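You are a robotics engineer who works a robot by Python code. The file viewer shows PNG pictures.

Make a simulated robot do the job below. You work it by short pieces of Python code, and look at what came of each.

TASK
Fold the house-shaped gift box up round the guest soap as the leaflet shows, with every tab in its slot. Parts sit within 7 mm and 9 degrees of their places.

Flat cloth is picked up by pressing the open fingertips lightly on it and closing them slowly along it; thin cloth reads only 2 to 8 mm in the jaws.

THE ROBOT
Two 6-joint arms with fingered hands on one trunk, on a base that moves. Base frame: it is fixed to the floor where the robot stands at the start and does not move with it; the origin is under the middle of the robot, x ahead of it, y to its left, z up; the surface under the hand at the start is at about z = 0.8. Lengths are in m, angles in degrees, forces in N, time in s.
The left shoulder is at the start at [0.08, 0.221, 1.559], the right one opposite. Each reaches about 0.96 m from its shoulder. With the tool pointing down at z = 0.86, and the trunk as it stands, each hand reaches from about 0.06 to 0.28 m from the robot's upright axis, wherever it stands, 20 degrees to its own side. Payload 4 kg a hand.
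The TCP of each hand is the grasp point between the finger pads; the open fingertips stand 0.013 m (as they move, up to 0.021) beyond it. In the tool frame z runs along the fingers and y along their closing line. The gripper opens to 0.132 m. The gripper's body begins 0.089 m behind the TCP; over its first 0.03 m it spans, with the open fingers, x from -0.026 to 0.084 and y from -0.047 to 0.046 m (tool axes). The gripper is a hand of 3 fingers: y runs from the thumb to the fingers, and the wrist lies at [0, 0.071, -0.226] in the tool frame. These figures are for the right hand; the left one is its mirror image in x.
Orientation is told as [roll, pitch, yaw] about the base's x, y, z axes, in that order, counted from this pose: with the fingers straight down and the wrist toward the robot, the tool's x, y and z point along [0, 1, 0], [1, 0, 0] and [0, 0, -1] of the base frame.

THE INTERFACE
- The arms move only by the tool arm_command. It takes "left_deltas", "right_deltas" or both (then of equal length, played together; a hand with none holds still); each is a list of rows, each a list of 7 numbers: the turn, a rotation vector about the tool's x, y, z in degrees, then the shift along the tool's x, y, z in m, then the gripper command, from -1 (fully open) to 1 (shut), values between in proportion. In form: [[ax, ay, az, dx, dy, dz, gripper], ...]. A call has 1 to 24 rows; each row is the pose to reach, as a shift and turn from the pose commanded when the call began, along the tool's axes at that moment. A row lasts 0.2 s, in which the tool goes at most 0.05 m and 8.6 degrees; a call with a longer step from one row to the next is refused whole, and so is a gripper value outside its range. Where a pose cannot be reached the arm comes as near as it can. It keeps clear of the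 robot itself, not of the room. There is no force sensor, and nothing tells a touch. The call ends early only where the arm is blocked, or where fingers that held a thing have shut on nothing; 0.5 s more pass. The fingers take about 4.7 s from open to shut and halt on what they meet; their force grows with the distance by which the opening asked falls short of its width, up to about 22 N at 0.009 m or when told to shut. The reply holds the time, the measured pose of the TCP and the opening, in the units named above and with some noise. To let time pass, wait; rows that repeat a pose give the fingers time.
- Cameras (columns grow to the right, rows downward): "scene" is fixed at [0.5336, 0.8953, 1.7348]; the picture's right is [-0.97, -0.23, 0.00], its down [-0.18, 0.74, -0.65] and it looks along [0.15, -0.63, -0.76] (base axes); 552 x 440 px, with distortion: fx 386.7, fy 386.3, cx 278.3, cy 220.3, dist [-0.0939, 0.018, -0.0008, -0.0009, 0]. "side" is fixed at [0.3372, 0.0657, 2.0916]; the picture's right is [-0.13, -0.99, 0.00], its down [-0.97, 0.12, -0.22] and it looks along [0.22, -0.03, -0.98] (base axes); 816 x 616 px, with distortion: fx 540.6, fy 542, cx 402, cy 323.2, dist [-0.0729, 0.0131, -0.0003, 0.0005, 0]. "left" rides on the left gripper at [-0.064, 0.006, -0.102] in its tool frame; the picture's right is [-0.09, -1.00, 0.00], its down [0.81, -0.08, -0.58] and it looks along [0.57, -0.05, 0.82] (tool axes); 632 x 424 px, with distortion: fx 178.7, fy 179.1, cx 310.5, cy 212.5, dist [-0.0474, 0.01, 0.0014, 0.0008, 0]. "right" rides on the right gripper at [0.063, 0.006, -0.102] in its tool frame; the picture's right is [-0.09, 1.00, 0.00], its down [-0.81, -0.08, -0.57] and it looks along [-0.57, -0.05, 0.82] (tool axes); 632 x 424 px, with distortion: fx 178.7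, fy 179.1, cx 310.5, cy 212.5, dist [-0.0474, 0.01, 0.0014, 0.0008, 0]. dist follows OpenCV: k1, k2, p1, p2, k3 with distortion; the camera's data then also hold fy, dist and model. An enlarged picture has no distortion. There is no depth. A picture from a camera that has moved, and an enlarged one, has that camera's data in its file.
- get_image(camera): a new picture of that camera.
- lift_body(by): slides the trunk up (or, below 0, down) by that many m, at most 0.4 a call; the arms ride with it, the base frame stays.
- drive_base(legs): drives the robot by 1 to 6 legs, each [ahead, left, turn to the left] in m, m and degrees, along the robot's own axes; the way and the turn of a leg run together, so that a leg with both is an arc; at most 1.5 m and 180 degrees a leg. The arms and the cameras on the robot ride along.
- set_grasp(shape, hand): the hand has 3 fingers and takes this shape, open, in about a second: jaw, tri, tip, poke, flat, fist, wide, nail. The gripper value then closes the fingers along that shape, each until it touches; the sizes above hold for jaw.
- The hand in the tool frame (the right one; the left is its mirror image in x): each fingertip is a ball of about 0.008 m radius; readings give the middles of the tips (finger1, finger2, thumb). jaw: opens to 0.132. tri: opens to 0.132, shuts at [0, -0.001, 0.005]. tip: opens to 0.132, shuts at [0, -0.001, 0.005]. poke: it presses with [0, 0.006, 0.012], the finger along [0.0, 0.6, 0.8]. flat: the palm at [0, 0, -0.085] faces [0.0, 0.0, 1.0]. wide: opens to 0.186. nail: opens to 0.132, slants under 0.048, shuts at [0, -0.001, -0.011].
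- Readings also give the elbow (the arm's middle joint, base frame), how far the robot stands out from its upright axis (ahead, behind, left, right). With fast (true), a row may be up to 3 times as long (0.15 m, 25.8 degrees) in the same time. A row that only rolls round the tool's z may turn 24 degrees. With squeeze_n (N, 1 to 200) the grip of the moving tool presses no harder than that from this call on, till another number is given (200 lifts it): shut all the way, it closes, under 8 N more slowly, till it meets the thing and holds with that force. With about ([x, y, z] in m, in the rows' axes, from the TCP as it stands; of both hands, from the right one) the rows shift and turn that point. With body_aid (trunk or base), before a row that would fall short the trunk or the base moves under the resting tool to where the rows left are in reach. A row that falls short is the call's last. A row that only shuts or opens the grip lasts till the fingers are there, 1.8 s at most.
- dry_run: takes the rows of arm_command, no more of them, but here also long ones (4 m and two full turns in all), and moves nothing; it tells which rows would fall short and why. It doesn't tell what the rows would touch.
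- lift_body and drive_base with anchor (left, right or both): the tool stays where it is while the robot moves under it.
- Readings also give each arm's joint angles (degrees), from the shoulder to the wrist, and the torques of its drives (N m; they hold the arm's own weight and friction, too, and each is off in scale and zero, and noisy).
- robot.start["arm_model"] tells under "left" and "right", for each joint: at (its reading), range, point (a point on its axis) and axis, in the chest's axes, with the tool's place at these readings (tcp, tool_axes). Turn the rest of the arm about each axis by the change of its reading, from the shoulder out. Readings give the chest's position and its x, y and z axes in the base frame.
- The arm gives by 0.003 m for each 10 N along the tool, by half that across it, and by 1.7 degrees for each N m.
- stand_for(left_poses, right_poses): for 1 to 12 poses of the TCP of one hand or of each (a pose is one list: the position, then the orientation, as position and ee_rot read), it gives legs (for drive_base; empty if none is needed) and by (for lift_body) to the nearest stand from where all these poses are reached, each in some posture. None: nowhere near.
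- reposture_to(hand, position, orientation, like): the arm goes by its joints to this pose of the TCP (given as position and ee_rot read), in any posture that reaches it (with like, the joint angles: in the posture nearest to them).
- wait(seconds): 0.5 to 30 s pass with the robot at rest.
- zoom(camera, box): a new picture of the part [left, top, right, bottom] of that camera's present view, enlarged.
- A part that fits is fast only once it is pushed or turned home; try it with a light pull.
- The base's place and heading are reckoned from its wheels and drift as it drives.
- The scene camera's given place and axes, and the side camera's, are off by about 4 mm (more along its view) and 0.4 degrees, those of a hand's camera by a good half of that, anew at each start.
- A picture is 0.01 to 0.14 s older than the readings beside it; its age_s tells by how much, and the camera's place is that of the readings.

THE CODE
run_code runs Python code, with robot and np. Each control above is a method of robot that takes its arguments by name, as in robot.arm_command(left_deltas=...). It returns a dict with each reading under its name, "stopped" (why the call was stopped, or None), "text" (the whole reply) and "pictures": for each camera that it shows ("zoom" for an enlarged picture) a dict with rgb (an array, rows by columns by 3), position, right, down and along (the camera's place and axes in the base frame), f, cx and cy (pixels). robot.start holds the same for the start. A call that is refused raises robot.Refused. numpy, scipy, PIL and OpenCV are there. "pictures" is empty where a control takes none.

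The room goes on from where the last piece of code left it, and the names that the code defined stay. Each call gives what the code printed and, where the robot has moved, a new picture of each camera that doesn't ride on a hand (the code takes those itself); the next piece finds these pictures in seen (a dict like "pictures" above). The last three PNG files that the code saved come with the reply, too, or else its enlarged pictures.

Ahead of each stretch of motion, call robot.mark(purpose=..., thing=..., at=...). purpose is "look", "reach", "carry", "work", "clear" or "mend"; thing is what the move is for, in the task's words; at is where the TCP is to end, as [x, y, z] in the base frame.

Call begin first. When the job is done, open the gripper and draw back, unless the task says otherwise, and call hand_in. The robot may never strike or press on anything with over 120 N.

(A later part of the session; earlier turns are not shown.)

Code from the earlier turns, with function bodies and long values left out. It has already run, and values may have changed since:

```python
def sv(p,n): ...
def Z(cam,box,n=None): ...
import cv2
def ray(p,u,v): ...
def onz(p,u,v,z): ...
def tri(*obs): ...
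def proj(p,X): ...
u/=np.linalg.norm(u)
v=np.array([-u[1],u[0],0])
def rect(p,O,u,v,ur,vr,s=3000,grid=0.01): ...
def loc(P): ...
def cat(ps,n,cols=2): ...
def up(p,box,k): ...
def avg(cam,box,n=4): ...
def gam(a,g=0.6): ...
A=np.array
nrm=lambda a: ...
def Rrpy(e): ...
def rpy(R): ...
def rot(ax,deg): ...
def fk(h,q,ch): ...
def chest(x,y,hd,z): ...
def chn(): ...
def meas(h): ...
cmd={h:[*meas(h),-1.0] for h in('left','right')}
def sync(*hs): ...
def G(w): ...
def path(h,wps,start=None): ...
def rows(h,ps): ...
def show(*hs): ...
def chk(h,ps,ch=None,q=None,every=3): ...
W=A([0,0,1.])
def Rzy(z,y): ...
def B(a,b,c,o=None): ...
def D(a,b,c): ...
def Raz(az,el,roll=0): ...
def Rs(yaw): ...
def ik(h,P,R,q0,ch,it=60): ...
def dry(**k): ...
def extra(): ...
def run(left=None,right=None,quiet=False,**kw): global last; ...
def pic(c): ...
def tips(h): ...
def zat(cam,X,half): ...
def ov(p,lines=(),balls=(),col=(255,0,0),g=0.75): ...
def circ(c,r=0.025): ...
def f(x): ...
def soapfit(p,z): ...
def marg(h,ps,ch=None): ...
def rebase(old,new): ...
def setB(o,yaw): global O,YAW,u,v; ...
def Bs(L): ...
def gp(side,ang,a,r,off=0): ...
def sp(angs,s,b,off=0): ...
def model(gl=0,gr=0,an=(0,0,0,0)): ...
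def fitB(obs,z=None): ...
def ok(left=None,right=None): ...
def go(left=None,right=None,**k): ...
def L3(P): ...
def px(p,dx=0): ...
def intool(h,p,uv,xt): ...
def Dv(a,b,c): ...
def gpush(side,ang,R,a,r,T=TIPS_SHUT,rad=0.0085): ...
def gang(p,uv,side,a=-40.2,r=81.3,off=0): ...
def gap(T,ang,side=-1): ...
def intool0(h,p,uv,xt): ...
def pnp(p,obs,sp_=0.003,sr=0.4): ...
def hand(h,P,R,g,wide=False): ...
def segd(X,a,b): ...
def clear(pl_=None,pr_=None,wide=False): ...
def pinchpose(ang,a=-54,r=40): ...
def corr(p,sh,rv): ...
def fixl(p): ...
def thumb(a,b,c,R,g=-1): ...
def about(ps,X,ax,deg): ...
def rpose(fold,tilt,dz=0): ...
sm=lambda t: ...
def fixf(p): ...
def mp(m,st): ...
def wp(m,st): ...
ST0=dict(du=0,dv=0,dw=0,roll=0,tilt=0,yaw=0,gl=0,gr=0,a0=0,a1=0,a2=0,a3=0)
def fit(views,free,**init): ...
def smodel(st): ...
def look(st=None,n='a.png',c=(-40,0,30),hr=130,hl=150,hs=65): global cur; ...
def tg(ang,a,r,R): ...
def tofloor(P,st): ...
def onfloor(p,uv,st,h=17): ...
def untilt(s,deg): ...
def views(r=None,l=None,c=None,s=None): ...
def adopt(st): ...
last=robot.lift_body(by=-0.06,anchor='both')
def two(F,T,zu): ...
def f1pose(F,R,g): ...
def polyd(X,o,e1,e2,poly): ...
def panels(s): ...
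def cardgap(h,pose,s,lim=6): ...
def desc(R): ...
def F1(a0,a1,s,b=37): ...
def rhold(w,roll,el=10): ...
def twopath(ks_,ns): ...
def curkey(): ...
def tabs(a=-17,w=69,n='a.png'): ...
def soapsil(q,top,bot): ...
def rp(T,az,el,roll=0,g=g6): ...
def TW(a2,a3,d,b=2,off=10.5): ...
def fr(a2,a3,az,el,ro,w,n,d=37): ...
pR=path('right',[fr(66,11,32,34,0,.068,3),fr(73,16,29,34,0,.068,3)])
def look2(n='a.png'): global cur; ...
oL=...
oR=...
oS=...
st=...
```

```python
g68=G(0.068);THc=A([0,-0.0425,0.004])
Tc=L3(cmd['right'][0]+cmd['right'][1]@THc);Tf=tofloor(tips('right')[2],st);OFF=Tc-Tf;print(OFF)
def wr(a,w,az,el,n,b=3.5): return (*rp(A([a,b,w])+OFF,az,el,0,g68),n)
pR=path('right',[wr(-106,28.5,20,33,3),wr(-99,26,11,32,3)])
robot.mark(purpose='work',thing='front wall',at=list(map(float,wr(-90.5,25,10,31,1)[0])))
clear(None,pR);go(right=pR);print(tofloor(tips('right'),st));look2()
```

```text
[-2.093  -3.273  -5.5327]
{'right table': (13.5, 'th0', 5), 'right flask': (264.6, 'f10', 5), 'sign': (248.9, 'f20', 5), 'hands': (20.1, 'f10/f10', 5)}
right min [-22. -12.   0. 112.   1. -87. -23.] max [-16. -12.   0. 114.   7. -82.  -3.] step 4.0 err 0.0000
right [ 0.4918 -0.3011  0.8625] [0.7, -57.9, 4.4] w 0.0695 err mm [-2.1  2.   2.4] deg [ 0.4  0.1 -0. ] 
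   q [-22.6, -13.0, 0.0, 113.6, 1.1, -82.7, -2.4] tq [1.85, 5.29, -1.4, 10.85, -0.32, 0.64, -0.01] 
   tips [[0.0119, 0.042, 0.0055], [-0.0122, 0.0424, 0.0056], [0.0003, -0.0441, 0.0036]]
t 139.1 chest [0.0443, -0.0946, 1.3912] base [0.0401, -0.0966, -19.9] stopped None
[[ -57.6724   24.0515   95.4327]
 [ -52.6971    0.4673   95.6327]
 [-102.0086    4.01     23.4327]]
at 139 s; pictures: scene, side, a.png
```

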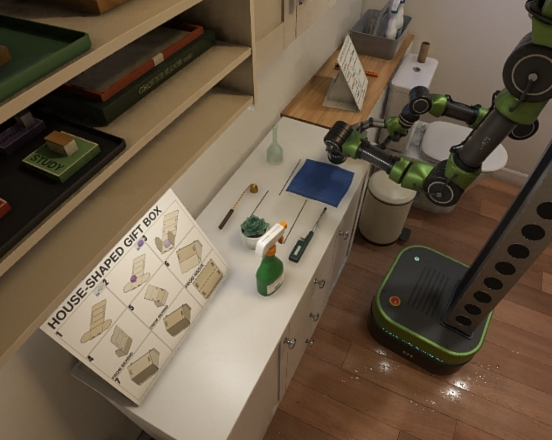

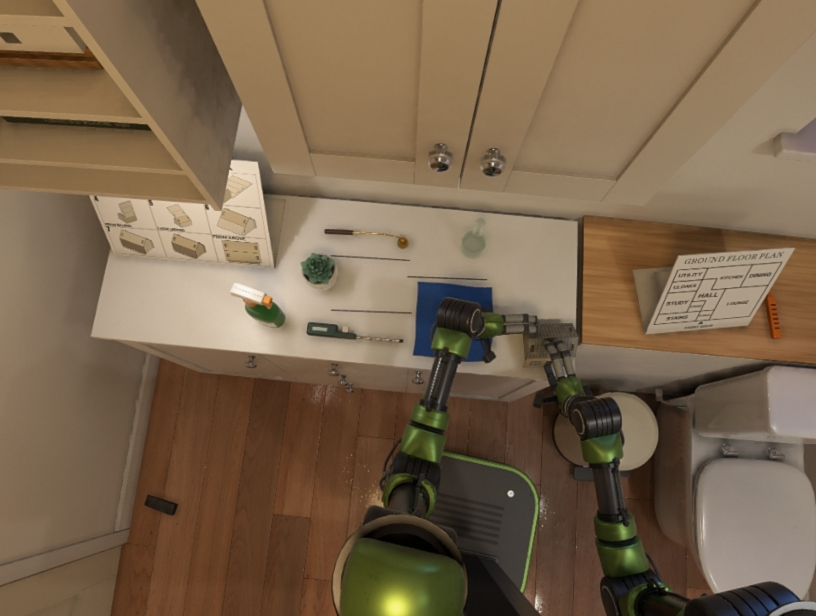

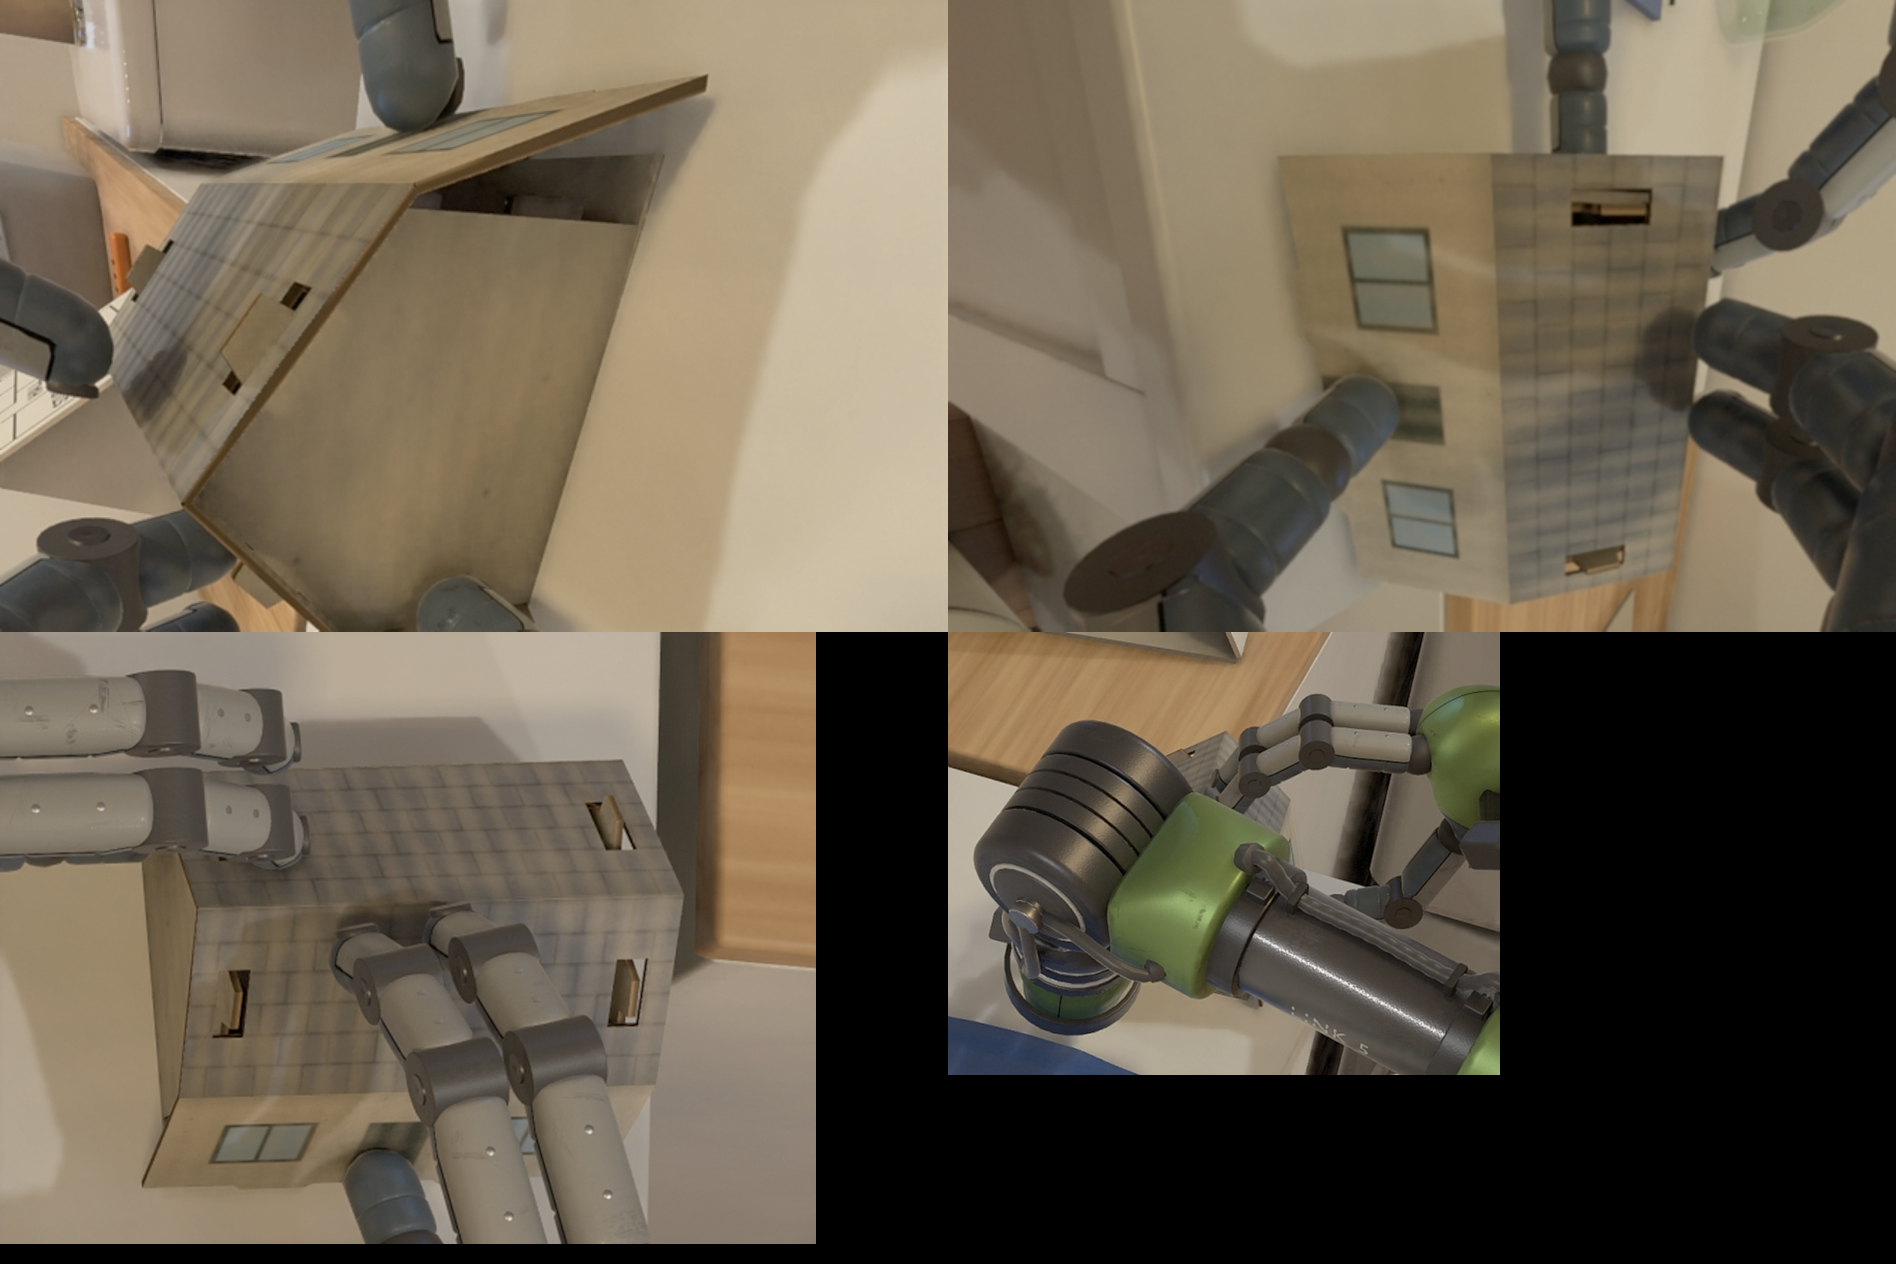

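```python
import inspect
show()
print(st)
look2()
```

```text
left [ 0.5654 -0.2621  0.8567] [5.6, -65.8, -100.8] w 0.0377 err mm [ 0.8 -1.5  1.1] deg [0.4 0.6 0.4] 
   q [-4.1, 5.8, 0.0, 89.2, 23.9, -84.5, -72.2] tq [-3.22, 6.81, -2.22, 4.99, -0.49, -0.14, -0.04] 
   tips [[-0.0117, 0.027, 0.0048], [0.0128, 0.0262, 0.0041], [0.0, -0.028, 0.0045]]
right [ 0.4918 -0.3011  0.8625] [0.7, -57.9, 4.4] w 0.0695 err mm [-2.1  2.   2.4] deg [ 0.4  0.1 -0. ] 
   q [-22.6, -13.0, 0.0, 113.6, 1.1, -82.7, -2.4] tq [1.85, 5.29, -1.4, 10.85, -0.32, 0.64, -0.01] 
   tips [[0.0119, 0.042, 0.0055], [-0.0122, 0.0424, 0.0056], [0.0003, -0.0441, 0.0036]]
t 139.1 chest [0.0443, -0.0946, 1.3912] base [0.0401, -0.0966, -19.9] stopped None
{'du': np.float64(-2.7046661087797244), 'dv': np.float64(-2.0353911762697705), 'dw': np.float64(-1.7327177461309495), 'roll': 0, 'tilt': 0, 'yaw': np.float64(-0.1827989577921332), 'gl': 92, 'gr': 92, 'a0': 90, 'a1': np.float64(51.38510414379602), 'a2': np.float64(75.85936710984478), 'a3': np.float64(16.521390782668593)}
at 139 s; pictures: a.png
```

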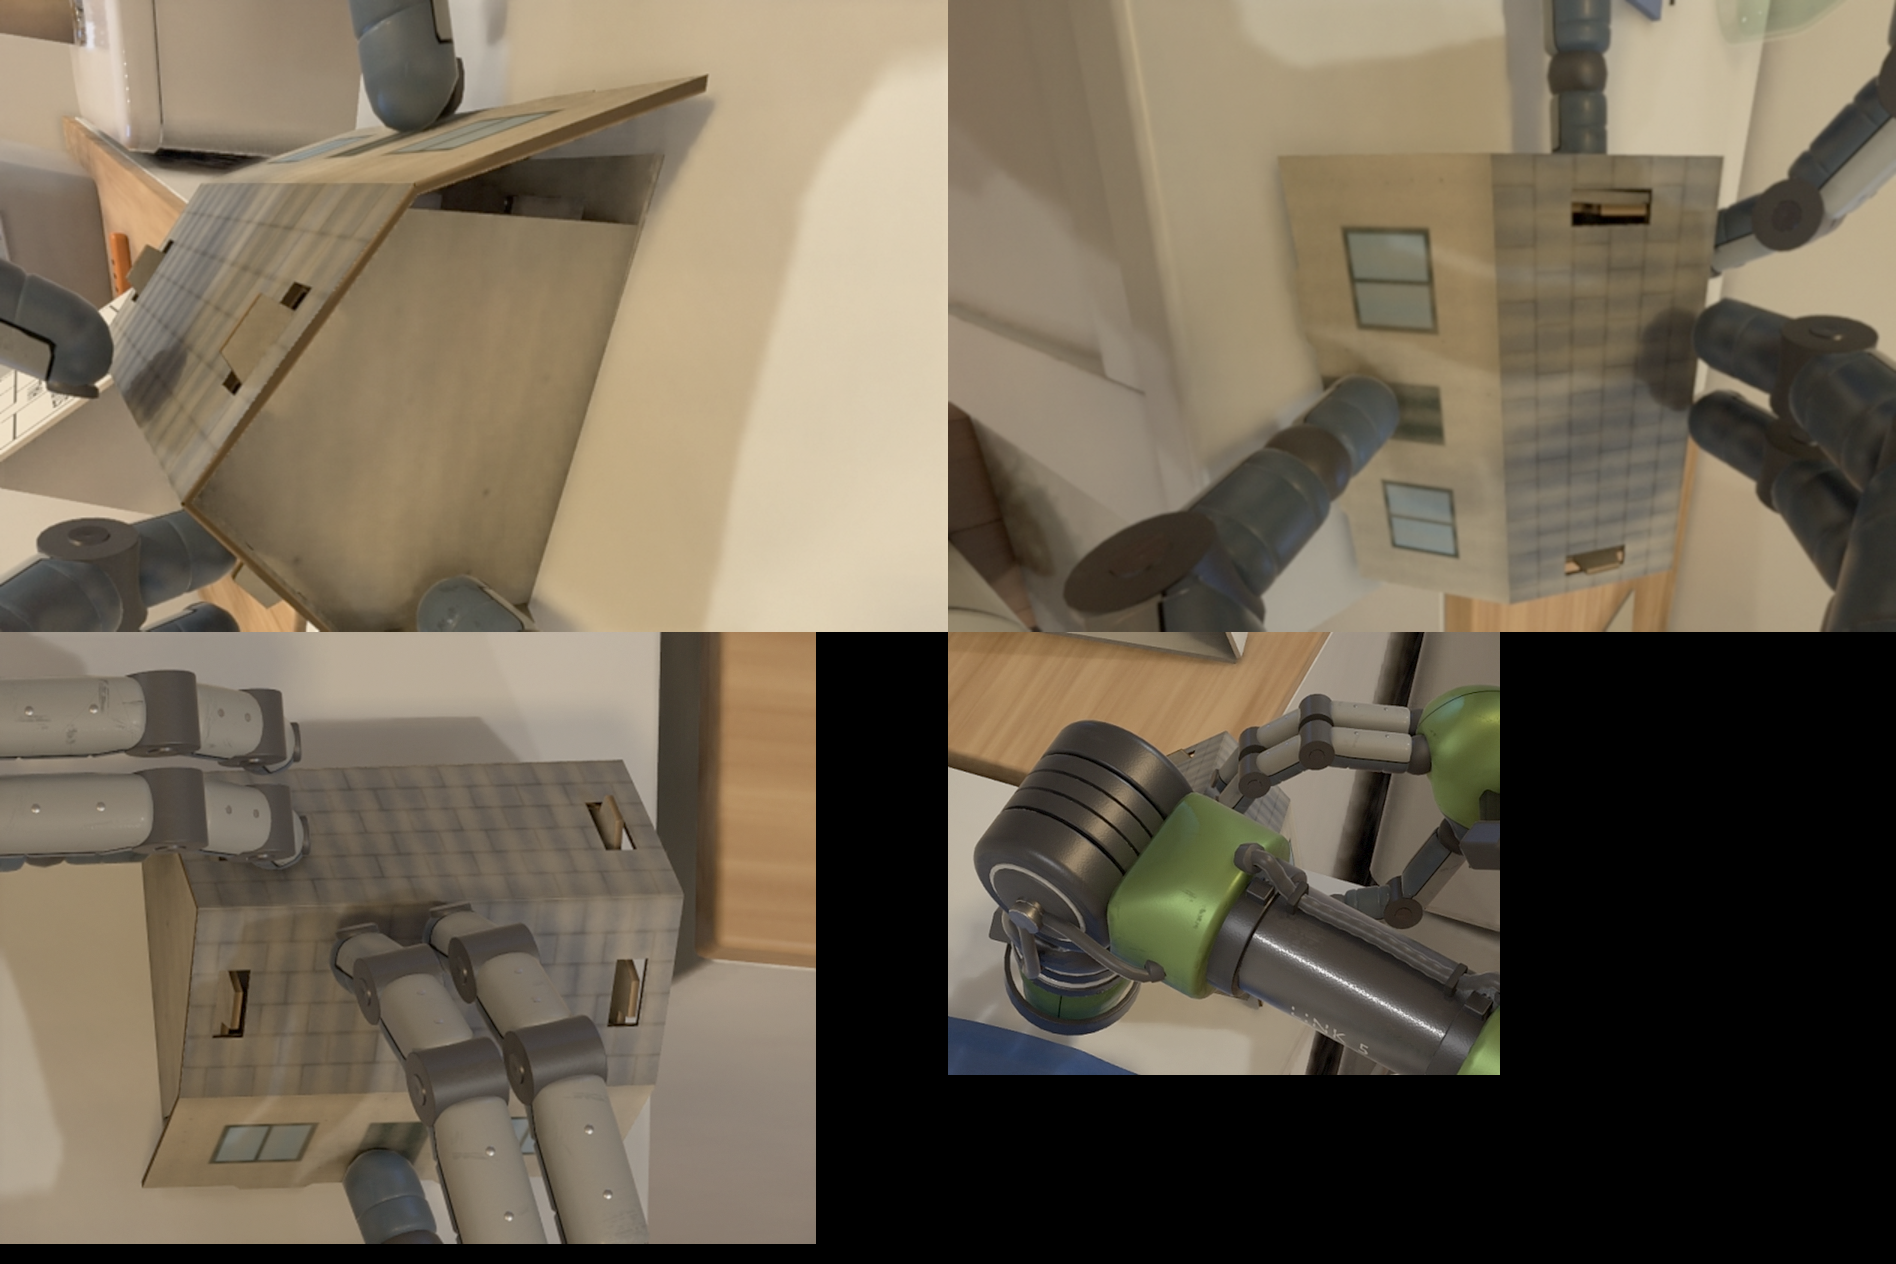

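```python
print(ST0, OFF)
pl=zat('left',B(-95,35,0),50); ps_=fixf(zat('side',B(-95,0,5),25)); pr=zat('right',B(-98,20,5),60)
cat([cv2.resize(gam(pl['rgb'],.6),None,fx=1.5,fy=1.5),cv2.resize(gam(pr['rgb'],.6),None,fx=1.5,fy=1.5),gam(ps_['rgb'],.7)],'a.png')
```

```text
{'du': 0, 'dv': 0, 'dw': 0, 'roll': 0, 'tilt': 0, 'yaw': 0, 'gl': 0, 'gr': 0, 'a0': 0, 'a1': 0, 'a2': 0, 'a3': 0} [-2.093  -3.273  -5.5327]
at 139 s; pictures: a.png
```

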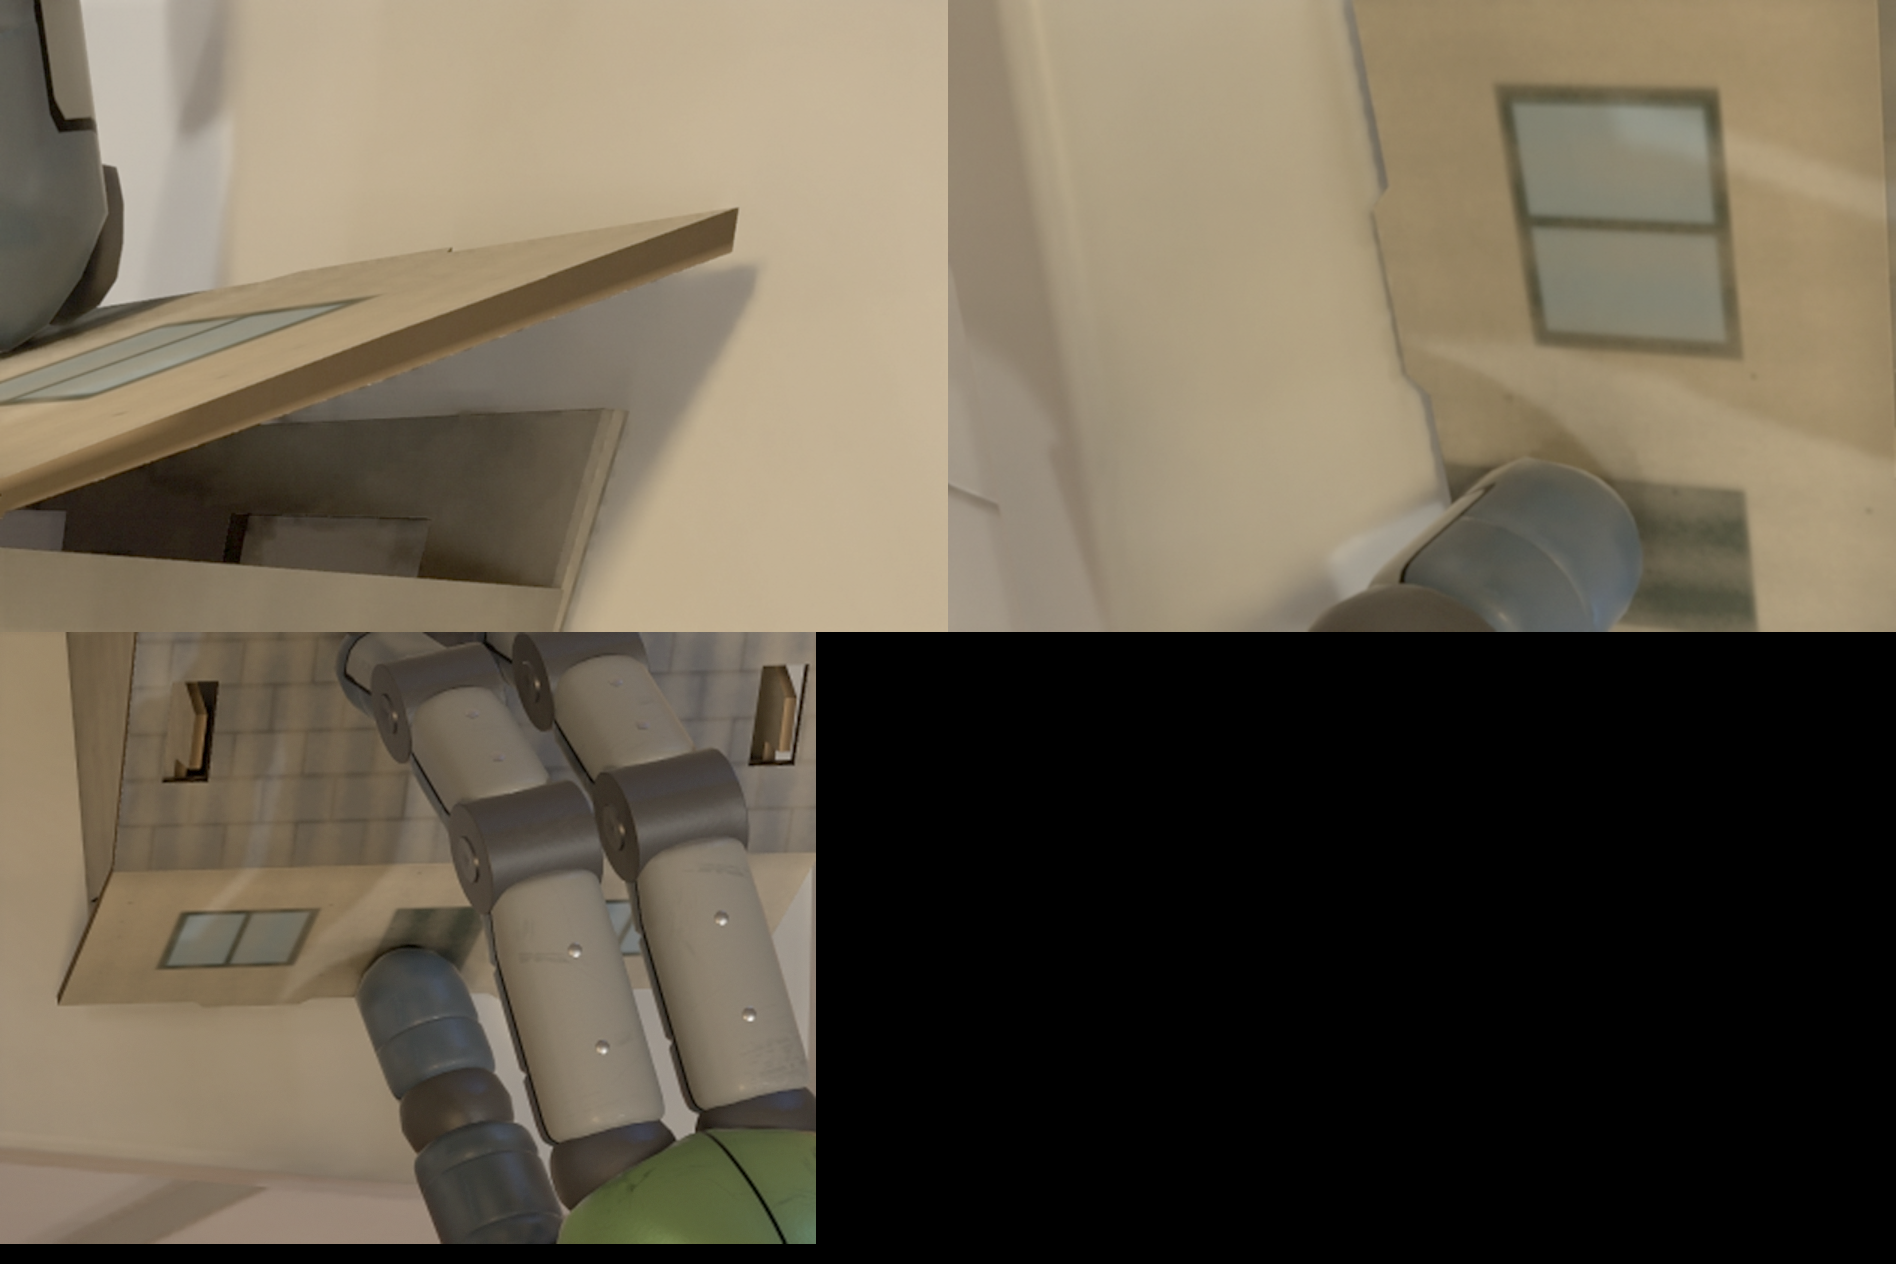

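```python
print([np.round(tofloor(t,st),1) for t in tips('right')],[np.round(tofloor(t,st),1) for t in tips('left')])
```

```text
[array([-57.7,  24.1,  95.4]), array([-52.7,   0.5,  95.6]), array([-102. ,    4. ,   23.4])] [array([-25.4,  38.6,  79.1]), array([-0.9, 39.7, 79.6]), array([-11.9,  61.4,  29.5])]
at 139 s; pictures: none, as the robot has not moved
```

```python
w1=wr(-93.5,29,11,31.5,4)
robot.mark(purpose='work',thing='gift box front wall',at=[float(x) for x in w1[0]])
go(right=path('right',[w1]))
print([np.round(tofloor(t,st),1) for t in tips('right')],[np.round(tofloor(t,st),1) for t in tips('left')])
def look3(n='a.png'):
    global cur
    cur=dict(l=zat('left',B(-65,55,35),135),l2=zat('left',B(-90,35,0),50),r=zat('right',B(-85,20,30),150),s=fixf(zat('side',B(-60,0,40),38)))
    cat([cv2.resize(gam(cur[k]['rgb'],.65),None,fx=1.5,fy=1.5) for k in('l','l2','r')]+[gam(cur['s']['rgb'],.7)],n)
look3()
```

```text
right min [-22. -12.   0. 112.   1. -82.  -3.] max [-22. -12.   0. 112.   1. -82.  -3.] step 1.0 err 0.0001
right [ 0.4967 -0.3033  0.8669] [0.1, -58.2, 5.0] w 0.0681 err mm [-2.3  0.4  3.6] deg [0.  0.3 0.1] 
   q [-22.5, -12.3, 0.0, 113.5, 0.8, -82.9, -2.4] tq [1.7, 5.68, -1.62, 11.28, 0.09, 0.87, -0.04] 
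   tips [[0.0119, 0.042, 0.0055], [-0.0122, 0.0424, 0.0056], [0.0006, -0.0431, 0.0044]]
t 140.3 chest [0.0443, -0.0948, 1.3912] base [0.0401, -0.0966, -19.9] stopped None
[array([-52.8,  22.6,  99.9]), array([-47.8,  -0.9, 100.2]), array([-95.5,   2.6,  28.2])] [array([-25.1,  38.6,  79.2]), array([-0.6, 39.7, 79.8]), array([-11.7,  61.3,  29.6])]
at 140 s; pictures: scene, side, a.png
```

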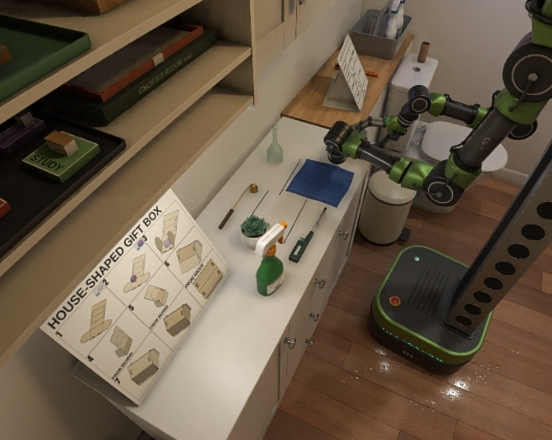

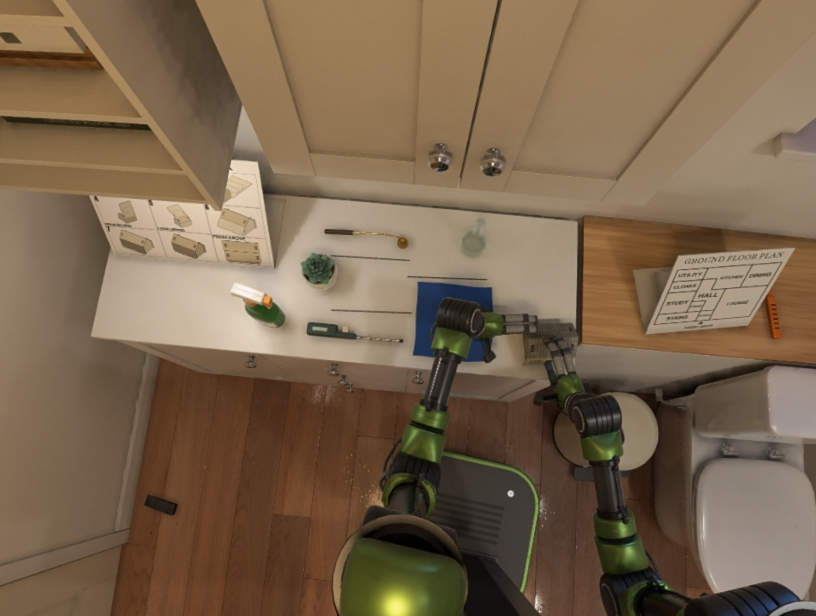

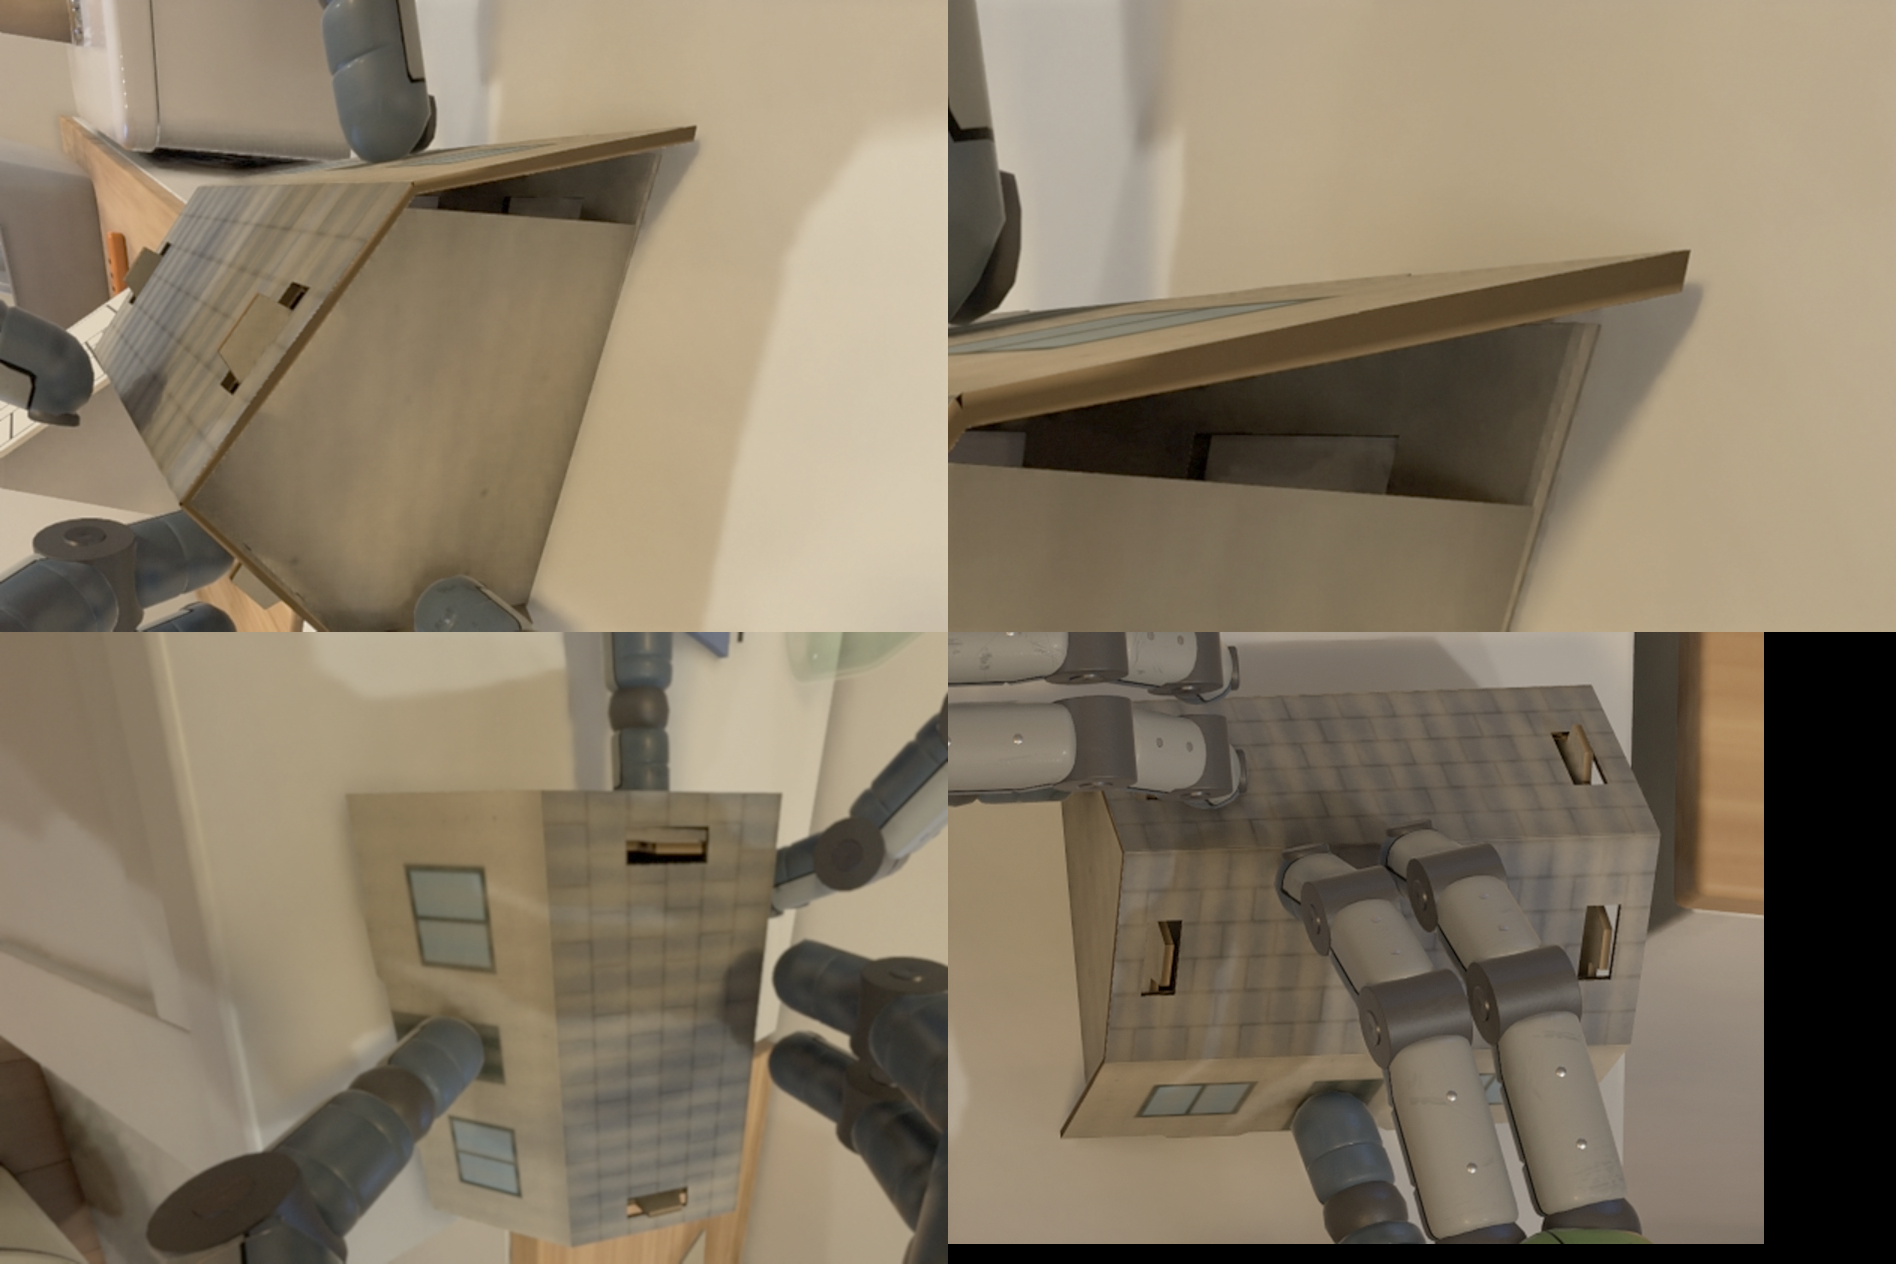

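```python
pl=zat('left',B(-90,42,0),22)
ps_=[zat('left',B(-90,42,0),22)['rgb'].astype(float) for _ in range(3)]
im=np.mean(ps_,0).astype(np.uint8)
lf=Z('scene',[40,185,240,410])
cat([cv2.resize(gam(im,.55),None,fx=1.5,fy=1.5),cv2.resize(lf['rgb'],None,fx=1.5,fy=1.5)],'a.png')
lf2=Z('side',[105,205,275,275]);lf3=Z('scene',[110,300,200,400])
cat([cv2.resize(lf2['rgb'],None,fx=1.5,fy=1.5),cv2.resize(lf3['rgb'],None,fx=1.5,fy=1.5)],'b.png')
```

```text
at 140 s; pictures: a.png
```

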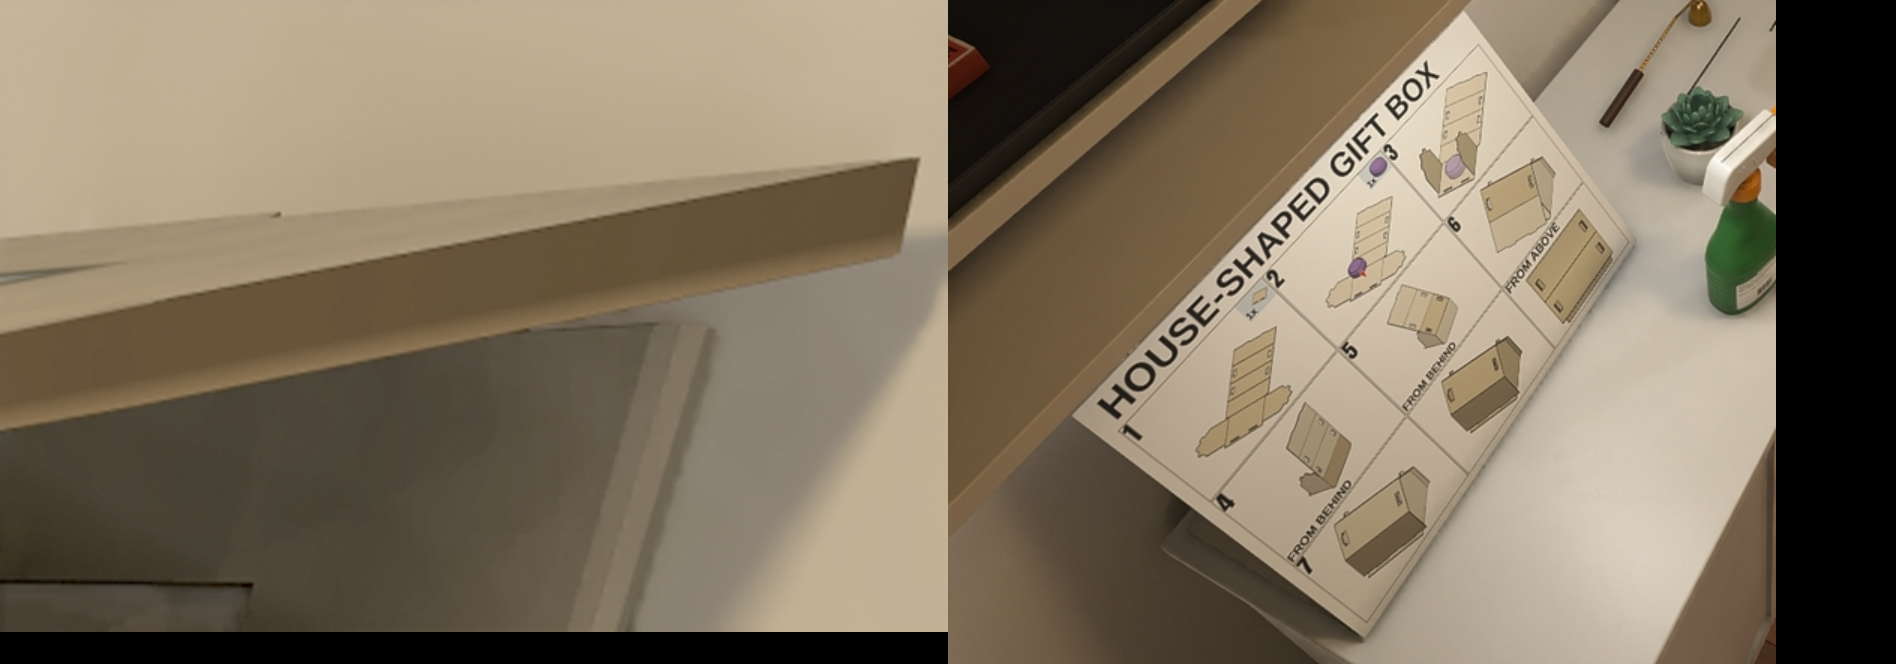

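```python
w1=wr(-89,29,11,31.5,5)
robot.mark(purpose='work',thing='gift box front wall',at=[float(x) for x in w1[0]])
go(right=path('right',[w1]))
print([np.round(tofloor(t,st),1) for t in tips('right')],[np.round(tofloor(t,st),1) for t in tips('left')])
show('left')
look3()
```

```text
right min [-22. -12.   0. 111.   1. -82.  -3.] max [-22. -11.   0. 112.   1. -82.  -3.] step 1.0 err 0.0001
right [ 0.4987 -0.3027  0.8668] [-0.1, -57.8, 5.0] w 0.0681 err mm [-4.8  1.4  3.5] deg [-0.1  0.7 -0.1] 
   q [-22.5, -11.8, 0.0, 113.1, 0.7, -83.4, -2.4] tq [1.48, 7.13, -1.94, 10.75, 0.07, 1.08, -0.18] 
   tips [[0.0119, 0.042, 0.0055], [-0.0122, 0.0424, 0.0056], [0.0006, -0.0431, 0.0044]]
t 141.6 chest [0.044, -0.0945, 1.3913] base [0.0401, -0.0966, -19.9] stopped None
[array([-50.6,  23.5,  99.6]), array([-45.7,  -0.1,  99.9]), array([-93.8,   3.4,  28.2])] [array([-23.3,  38.8,  79.7]), array([ 1.5, 40.9, 81.2]), array([-9.6, 62.4, 31. ])]
left [ 0.5678 -0.2613  0.8582] [5.5, -65.9, -100.4] w 0.0383 err mm [ 3.2 -0.7  2.6] deg [0.3 0.7 0.7] 
   q [-4.0, 5.8, 0.0, 89.1, 24.0, -84.6, -72.1] tq [-4.63, 5.82, -2.14, 4.02, -0.26, -0.68, -0.34] 
   tips [[-0.0121, 0.0265, 0.0059], [0.0128, 0.0262, 0.0041], [0.0, -0.028, 0.0045]]
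t 141.6 chest [0.044, -0.0945, 1.3913] base [0.0401, -0.0966, -19.9] stopped None
at 142 s; pictures: scene, side, a.png
```

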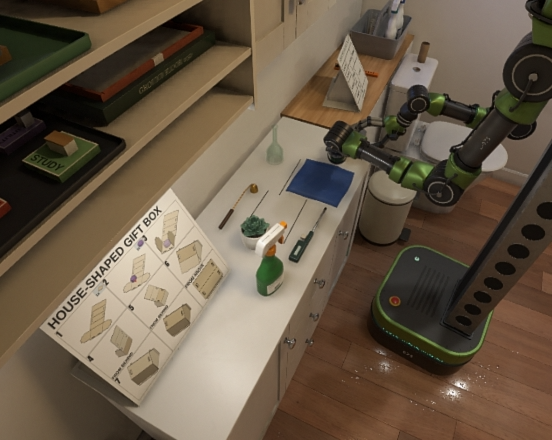

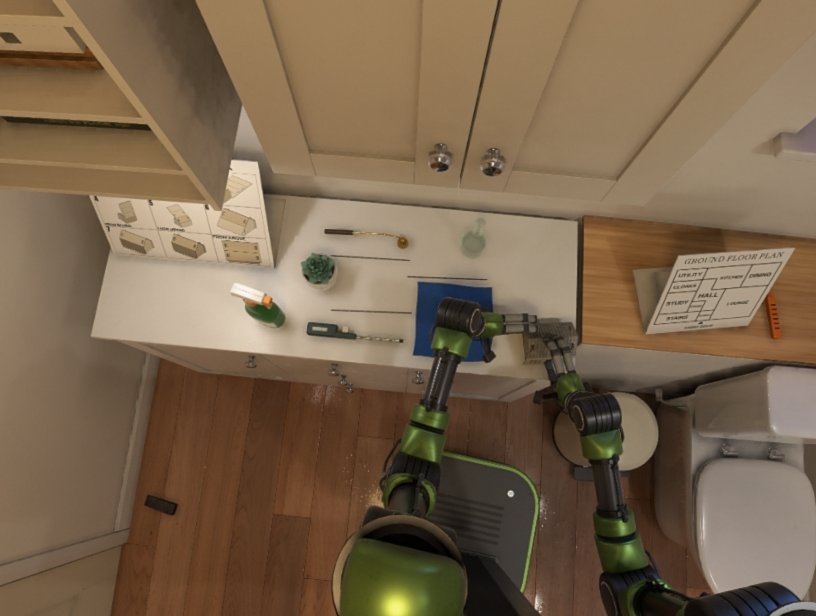

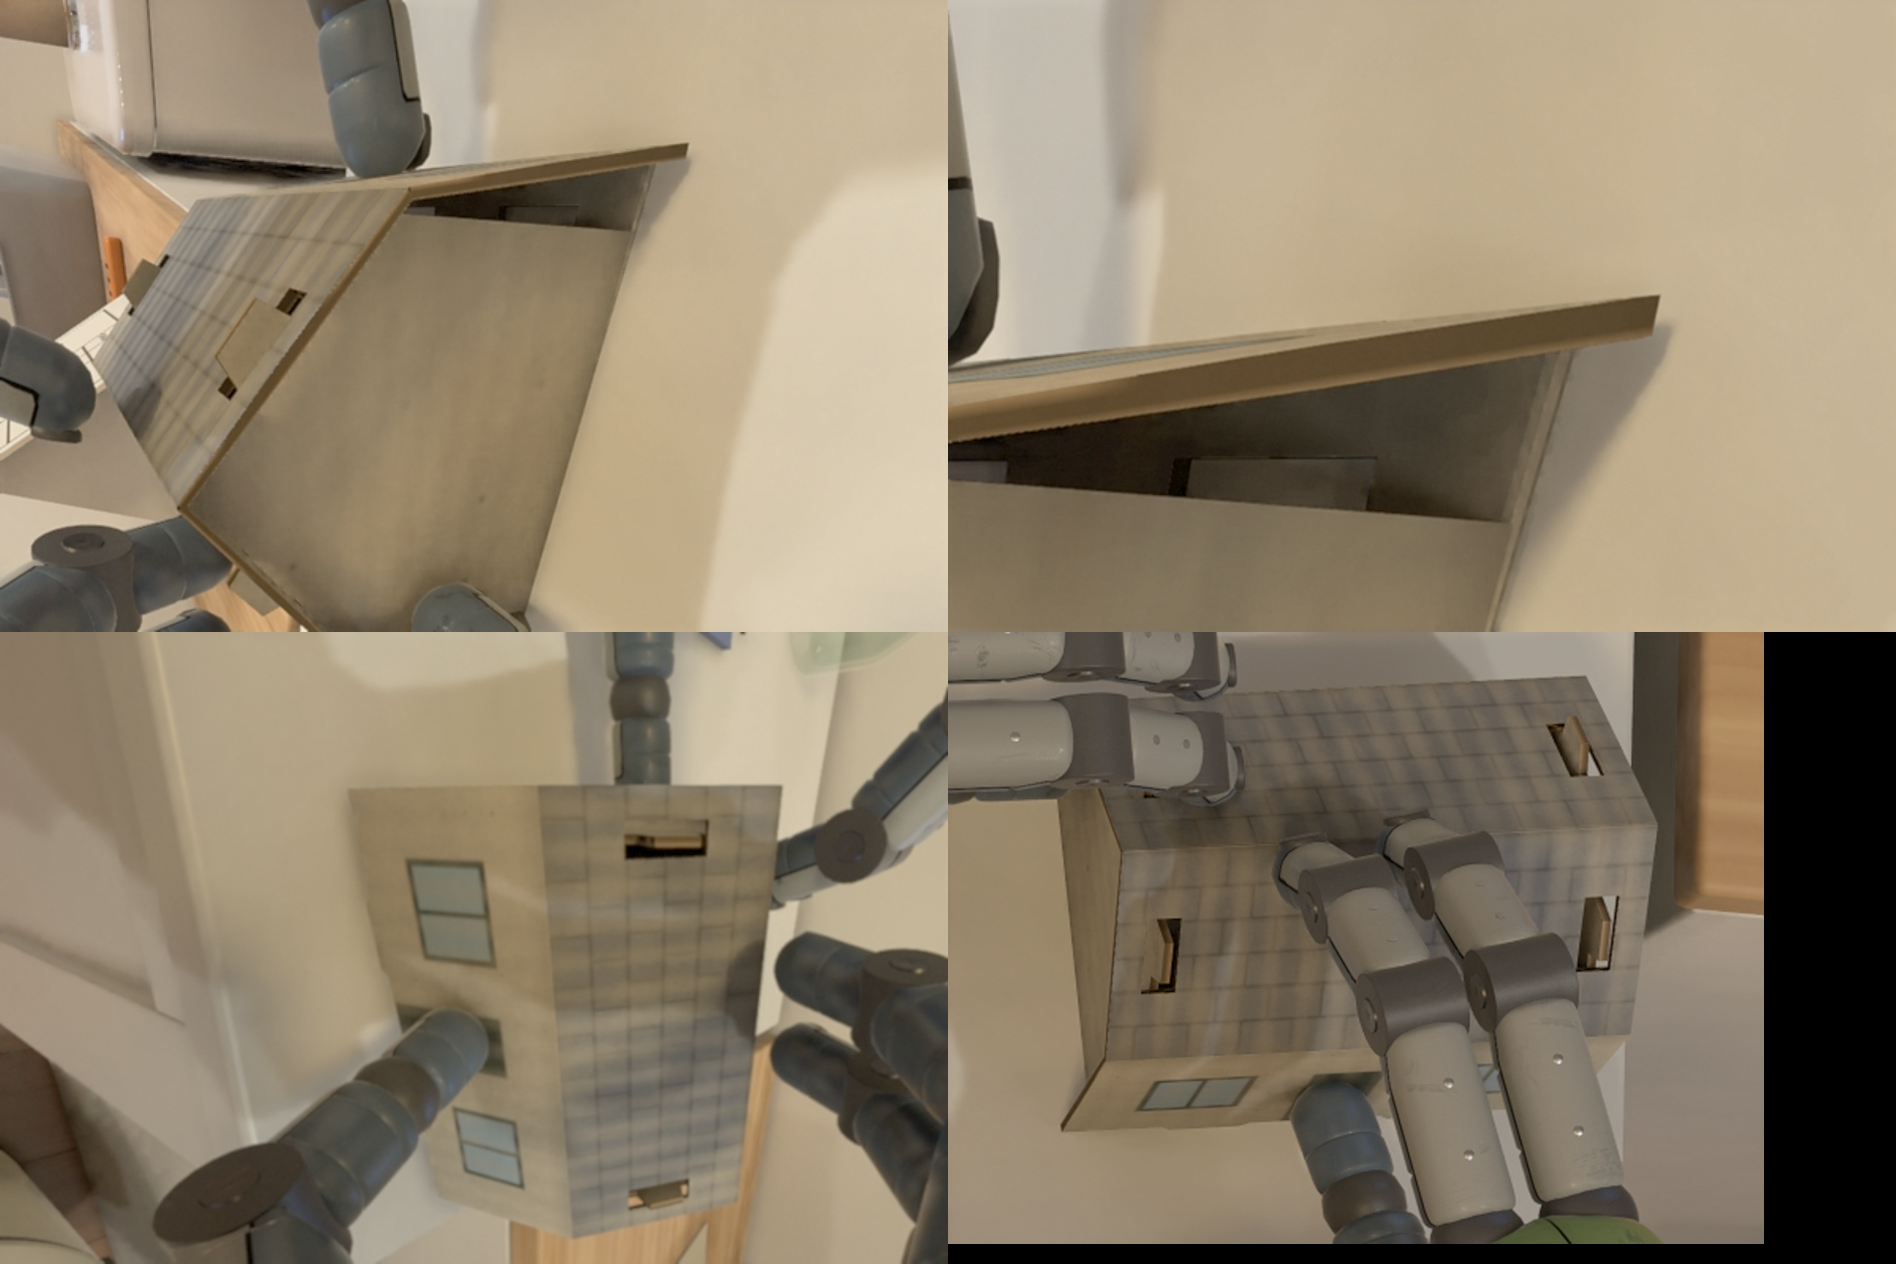

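```python
prev={k:cur[k] for k in cur}
w1=wr(-91,32,11,31.5,4)
robot.mark(purpose='work',thing='gift box front wall',at=[float(x) for x in w1[0]])
PL0=cmd['left'][0].copy()
go(left=path('left',[(PL0+Dv(0,0,2),None,None,4)]),right=path('right',[w1]))
print([np.round(tofloor(t,st),1) for t in tips('right')],[np.round(tofloor(t,st),1) for t in tips('left')])
look3()
```

```text
left min [ -12.   52.    0.   14.   25. -115.  -71.] max [  1. 124.   0. 121.  59. -20. -21.] step 107.0 err 0.9583
right min [-22. -11.   0. 112.   1. -83.  -3.] max [-22. -11.   0. 112.   1. -82.  -3.] step 1.0 err 0.0001
Traceback (most recent call last):
  File "code96", line 5, in <module>
    go(left=path('left',[(PL0+Dv(0,0,2),None,None,4)]),right=path('right',[w1]))
    ~~^^^^^^^^^^^^^^^^^^^^^^^^^^^^^^^^^^^^^^^^^^^^^^^^^^^^^^^^^^^^^^^^^^^^^^^^^^
  File "code30", line 11, in go
    assert ok(left,right); run(left,right,**k)
           ~~^^^^^^^^^^^^
  File "code30", line 7, in ok
    t=robot.dry_run(**{h+'_deltas':rows(h,p[::-int(np.ceil(n/24))][::-1]) for h,p in ps.items()})['text']
      ~~~~~~~~~~~~~^^^^^^^^^^^^^^^^^^^^^^^^^^^^^^^^^^^^^^^^^^^^^^^^^^^^^^^^^^^^^^^^^^^^^^^^^^^^^^
Refused: 1.8286110779993547 is not a number from -1.5 to 1.5
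at 142 s; pictures: none, as the robot has not moved
```

```python
mm=lambda a,b,c:(a*u+b*v+c*W)/1000
print(mm(0,0,2))
go(left=path('left',[(PL0+mm(0,0,2),None,None,4)]),right=path('right',[w1]))
print([np.round(tofloor(t,st),1) for t in tips('right')],[np.round(tofloor(t,st),1) for t in tips('left')])
look3()
```

```text
[0.    0.    0.002]
left min [ -4.   6.   0.  88.  24. -84. -73.] max [ -4.   6.   0.  89.  24. -84. -73.] step 1.0 err 0.0001
right min [-22. -11.   0. 112.   1. -83.  -3.] max [-22. -11.   0. 112.   1. -82.  -3.] step 1.0 err 0.0001
left [ 0.5677 -0.2612  0.8586] [5.4, -65.8, -100.3] w 0.0361 err mm [ 3.1 -0.6  1. ] deg [0.5 0.7 0.7] 
   q [-4.0, 5.7, 0.0, 89.4, 23.9, -84.7, -72.0] tq [-4.34, 6.49, -1.67, 4.56, -0.05, -0.53, -0.32] 
   tips [[-0.0113, 0.0254, 0.0058], [0.0128, 0.0262, 0.0041], [0.0, -0.028, 0.0045]]
right [ 0.4995 -0.3032  0.8676] [0.0, -58.3, 5.0] w 0.0672 err mm [-2.   0.7  1.3] deg [-0.   0.2 -0. ] 
   q [-22.6, -12.0, 0.0, 113.7, 0.8, -83.4, -2.4] tq [1.95, 5.02, -1.87, 11.83, -0.09, 0.86, -0.03] 
   tips [[0.0119, 0.042, 0.0055], [-0.0122, 0.0424, 0.0056], [0.0006, -0.0431, 0.0044]]
t 143.1 chest [0.0447, -0.0946, 1.3915] base [0.0402, -0.0966, -19.9] stopped None
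[array([-50.1,  23. , 100.6]), array([-45.1,  -0.6, 100.9]), array([-92.7,   3. ,  28.8])] [array([-22.6,  39.4,  79.2]), array([ 1.4, 40.9, 81.5]), array([-9.8, 62.6, 31.4])]
at 143 s; pictures: scene, side, a.png
```

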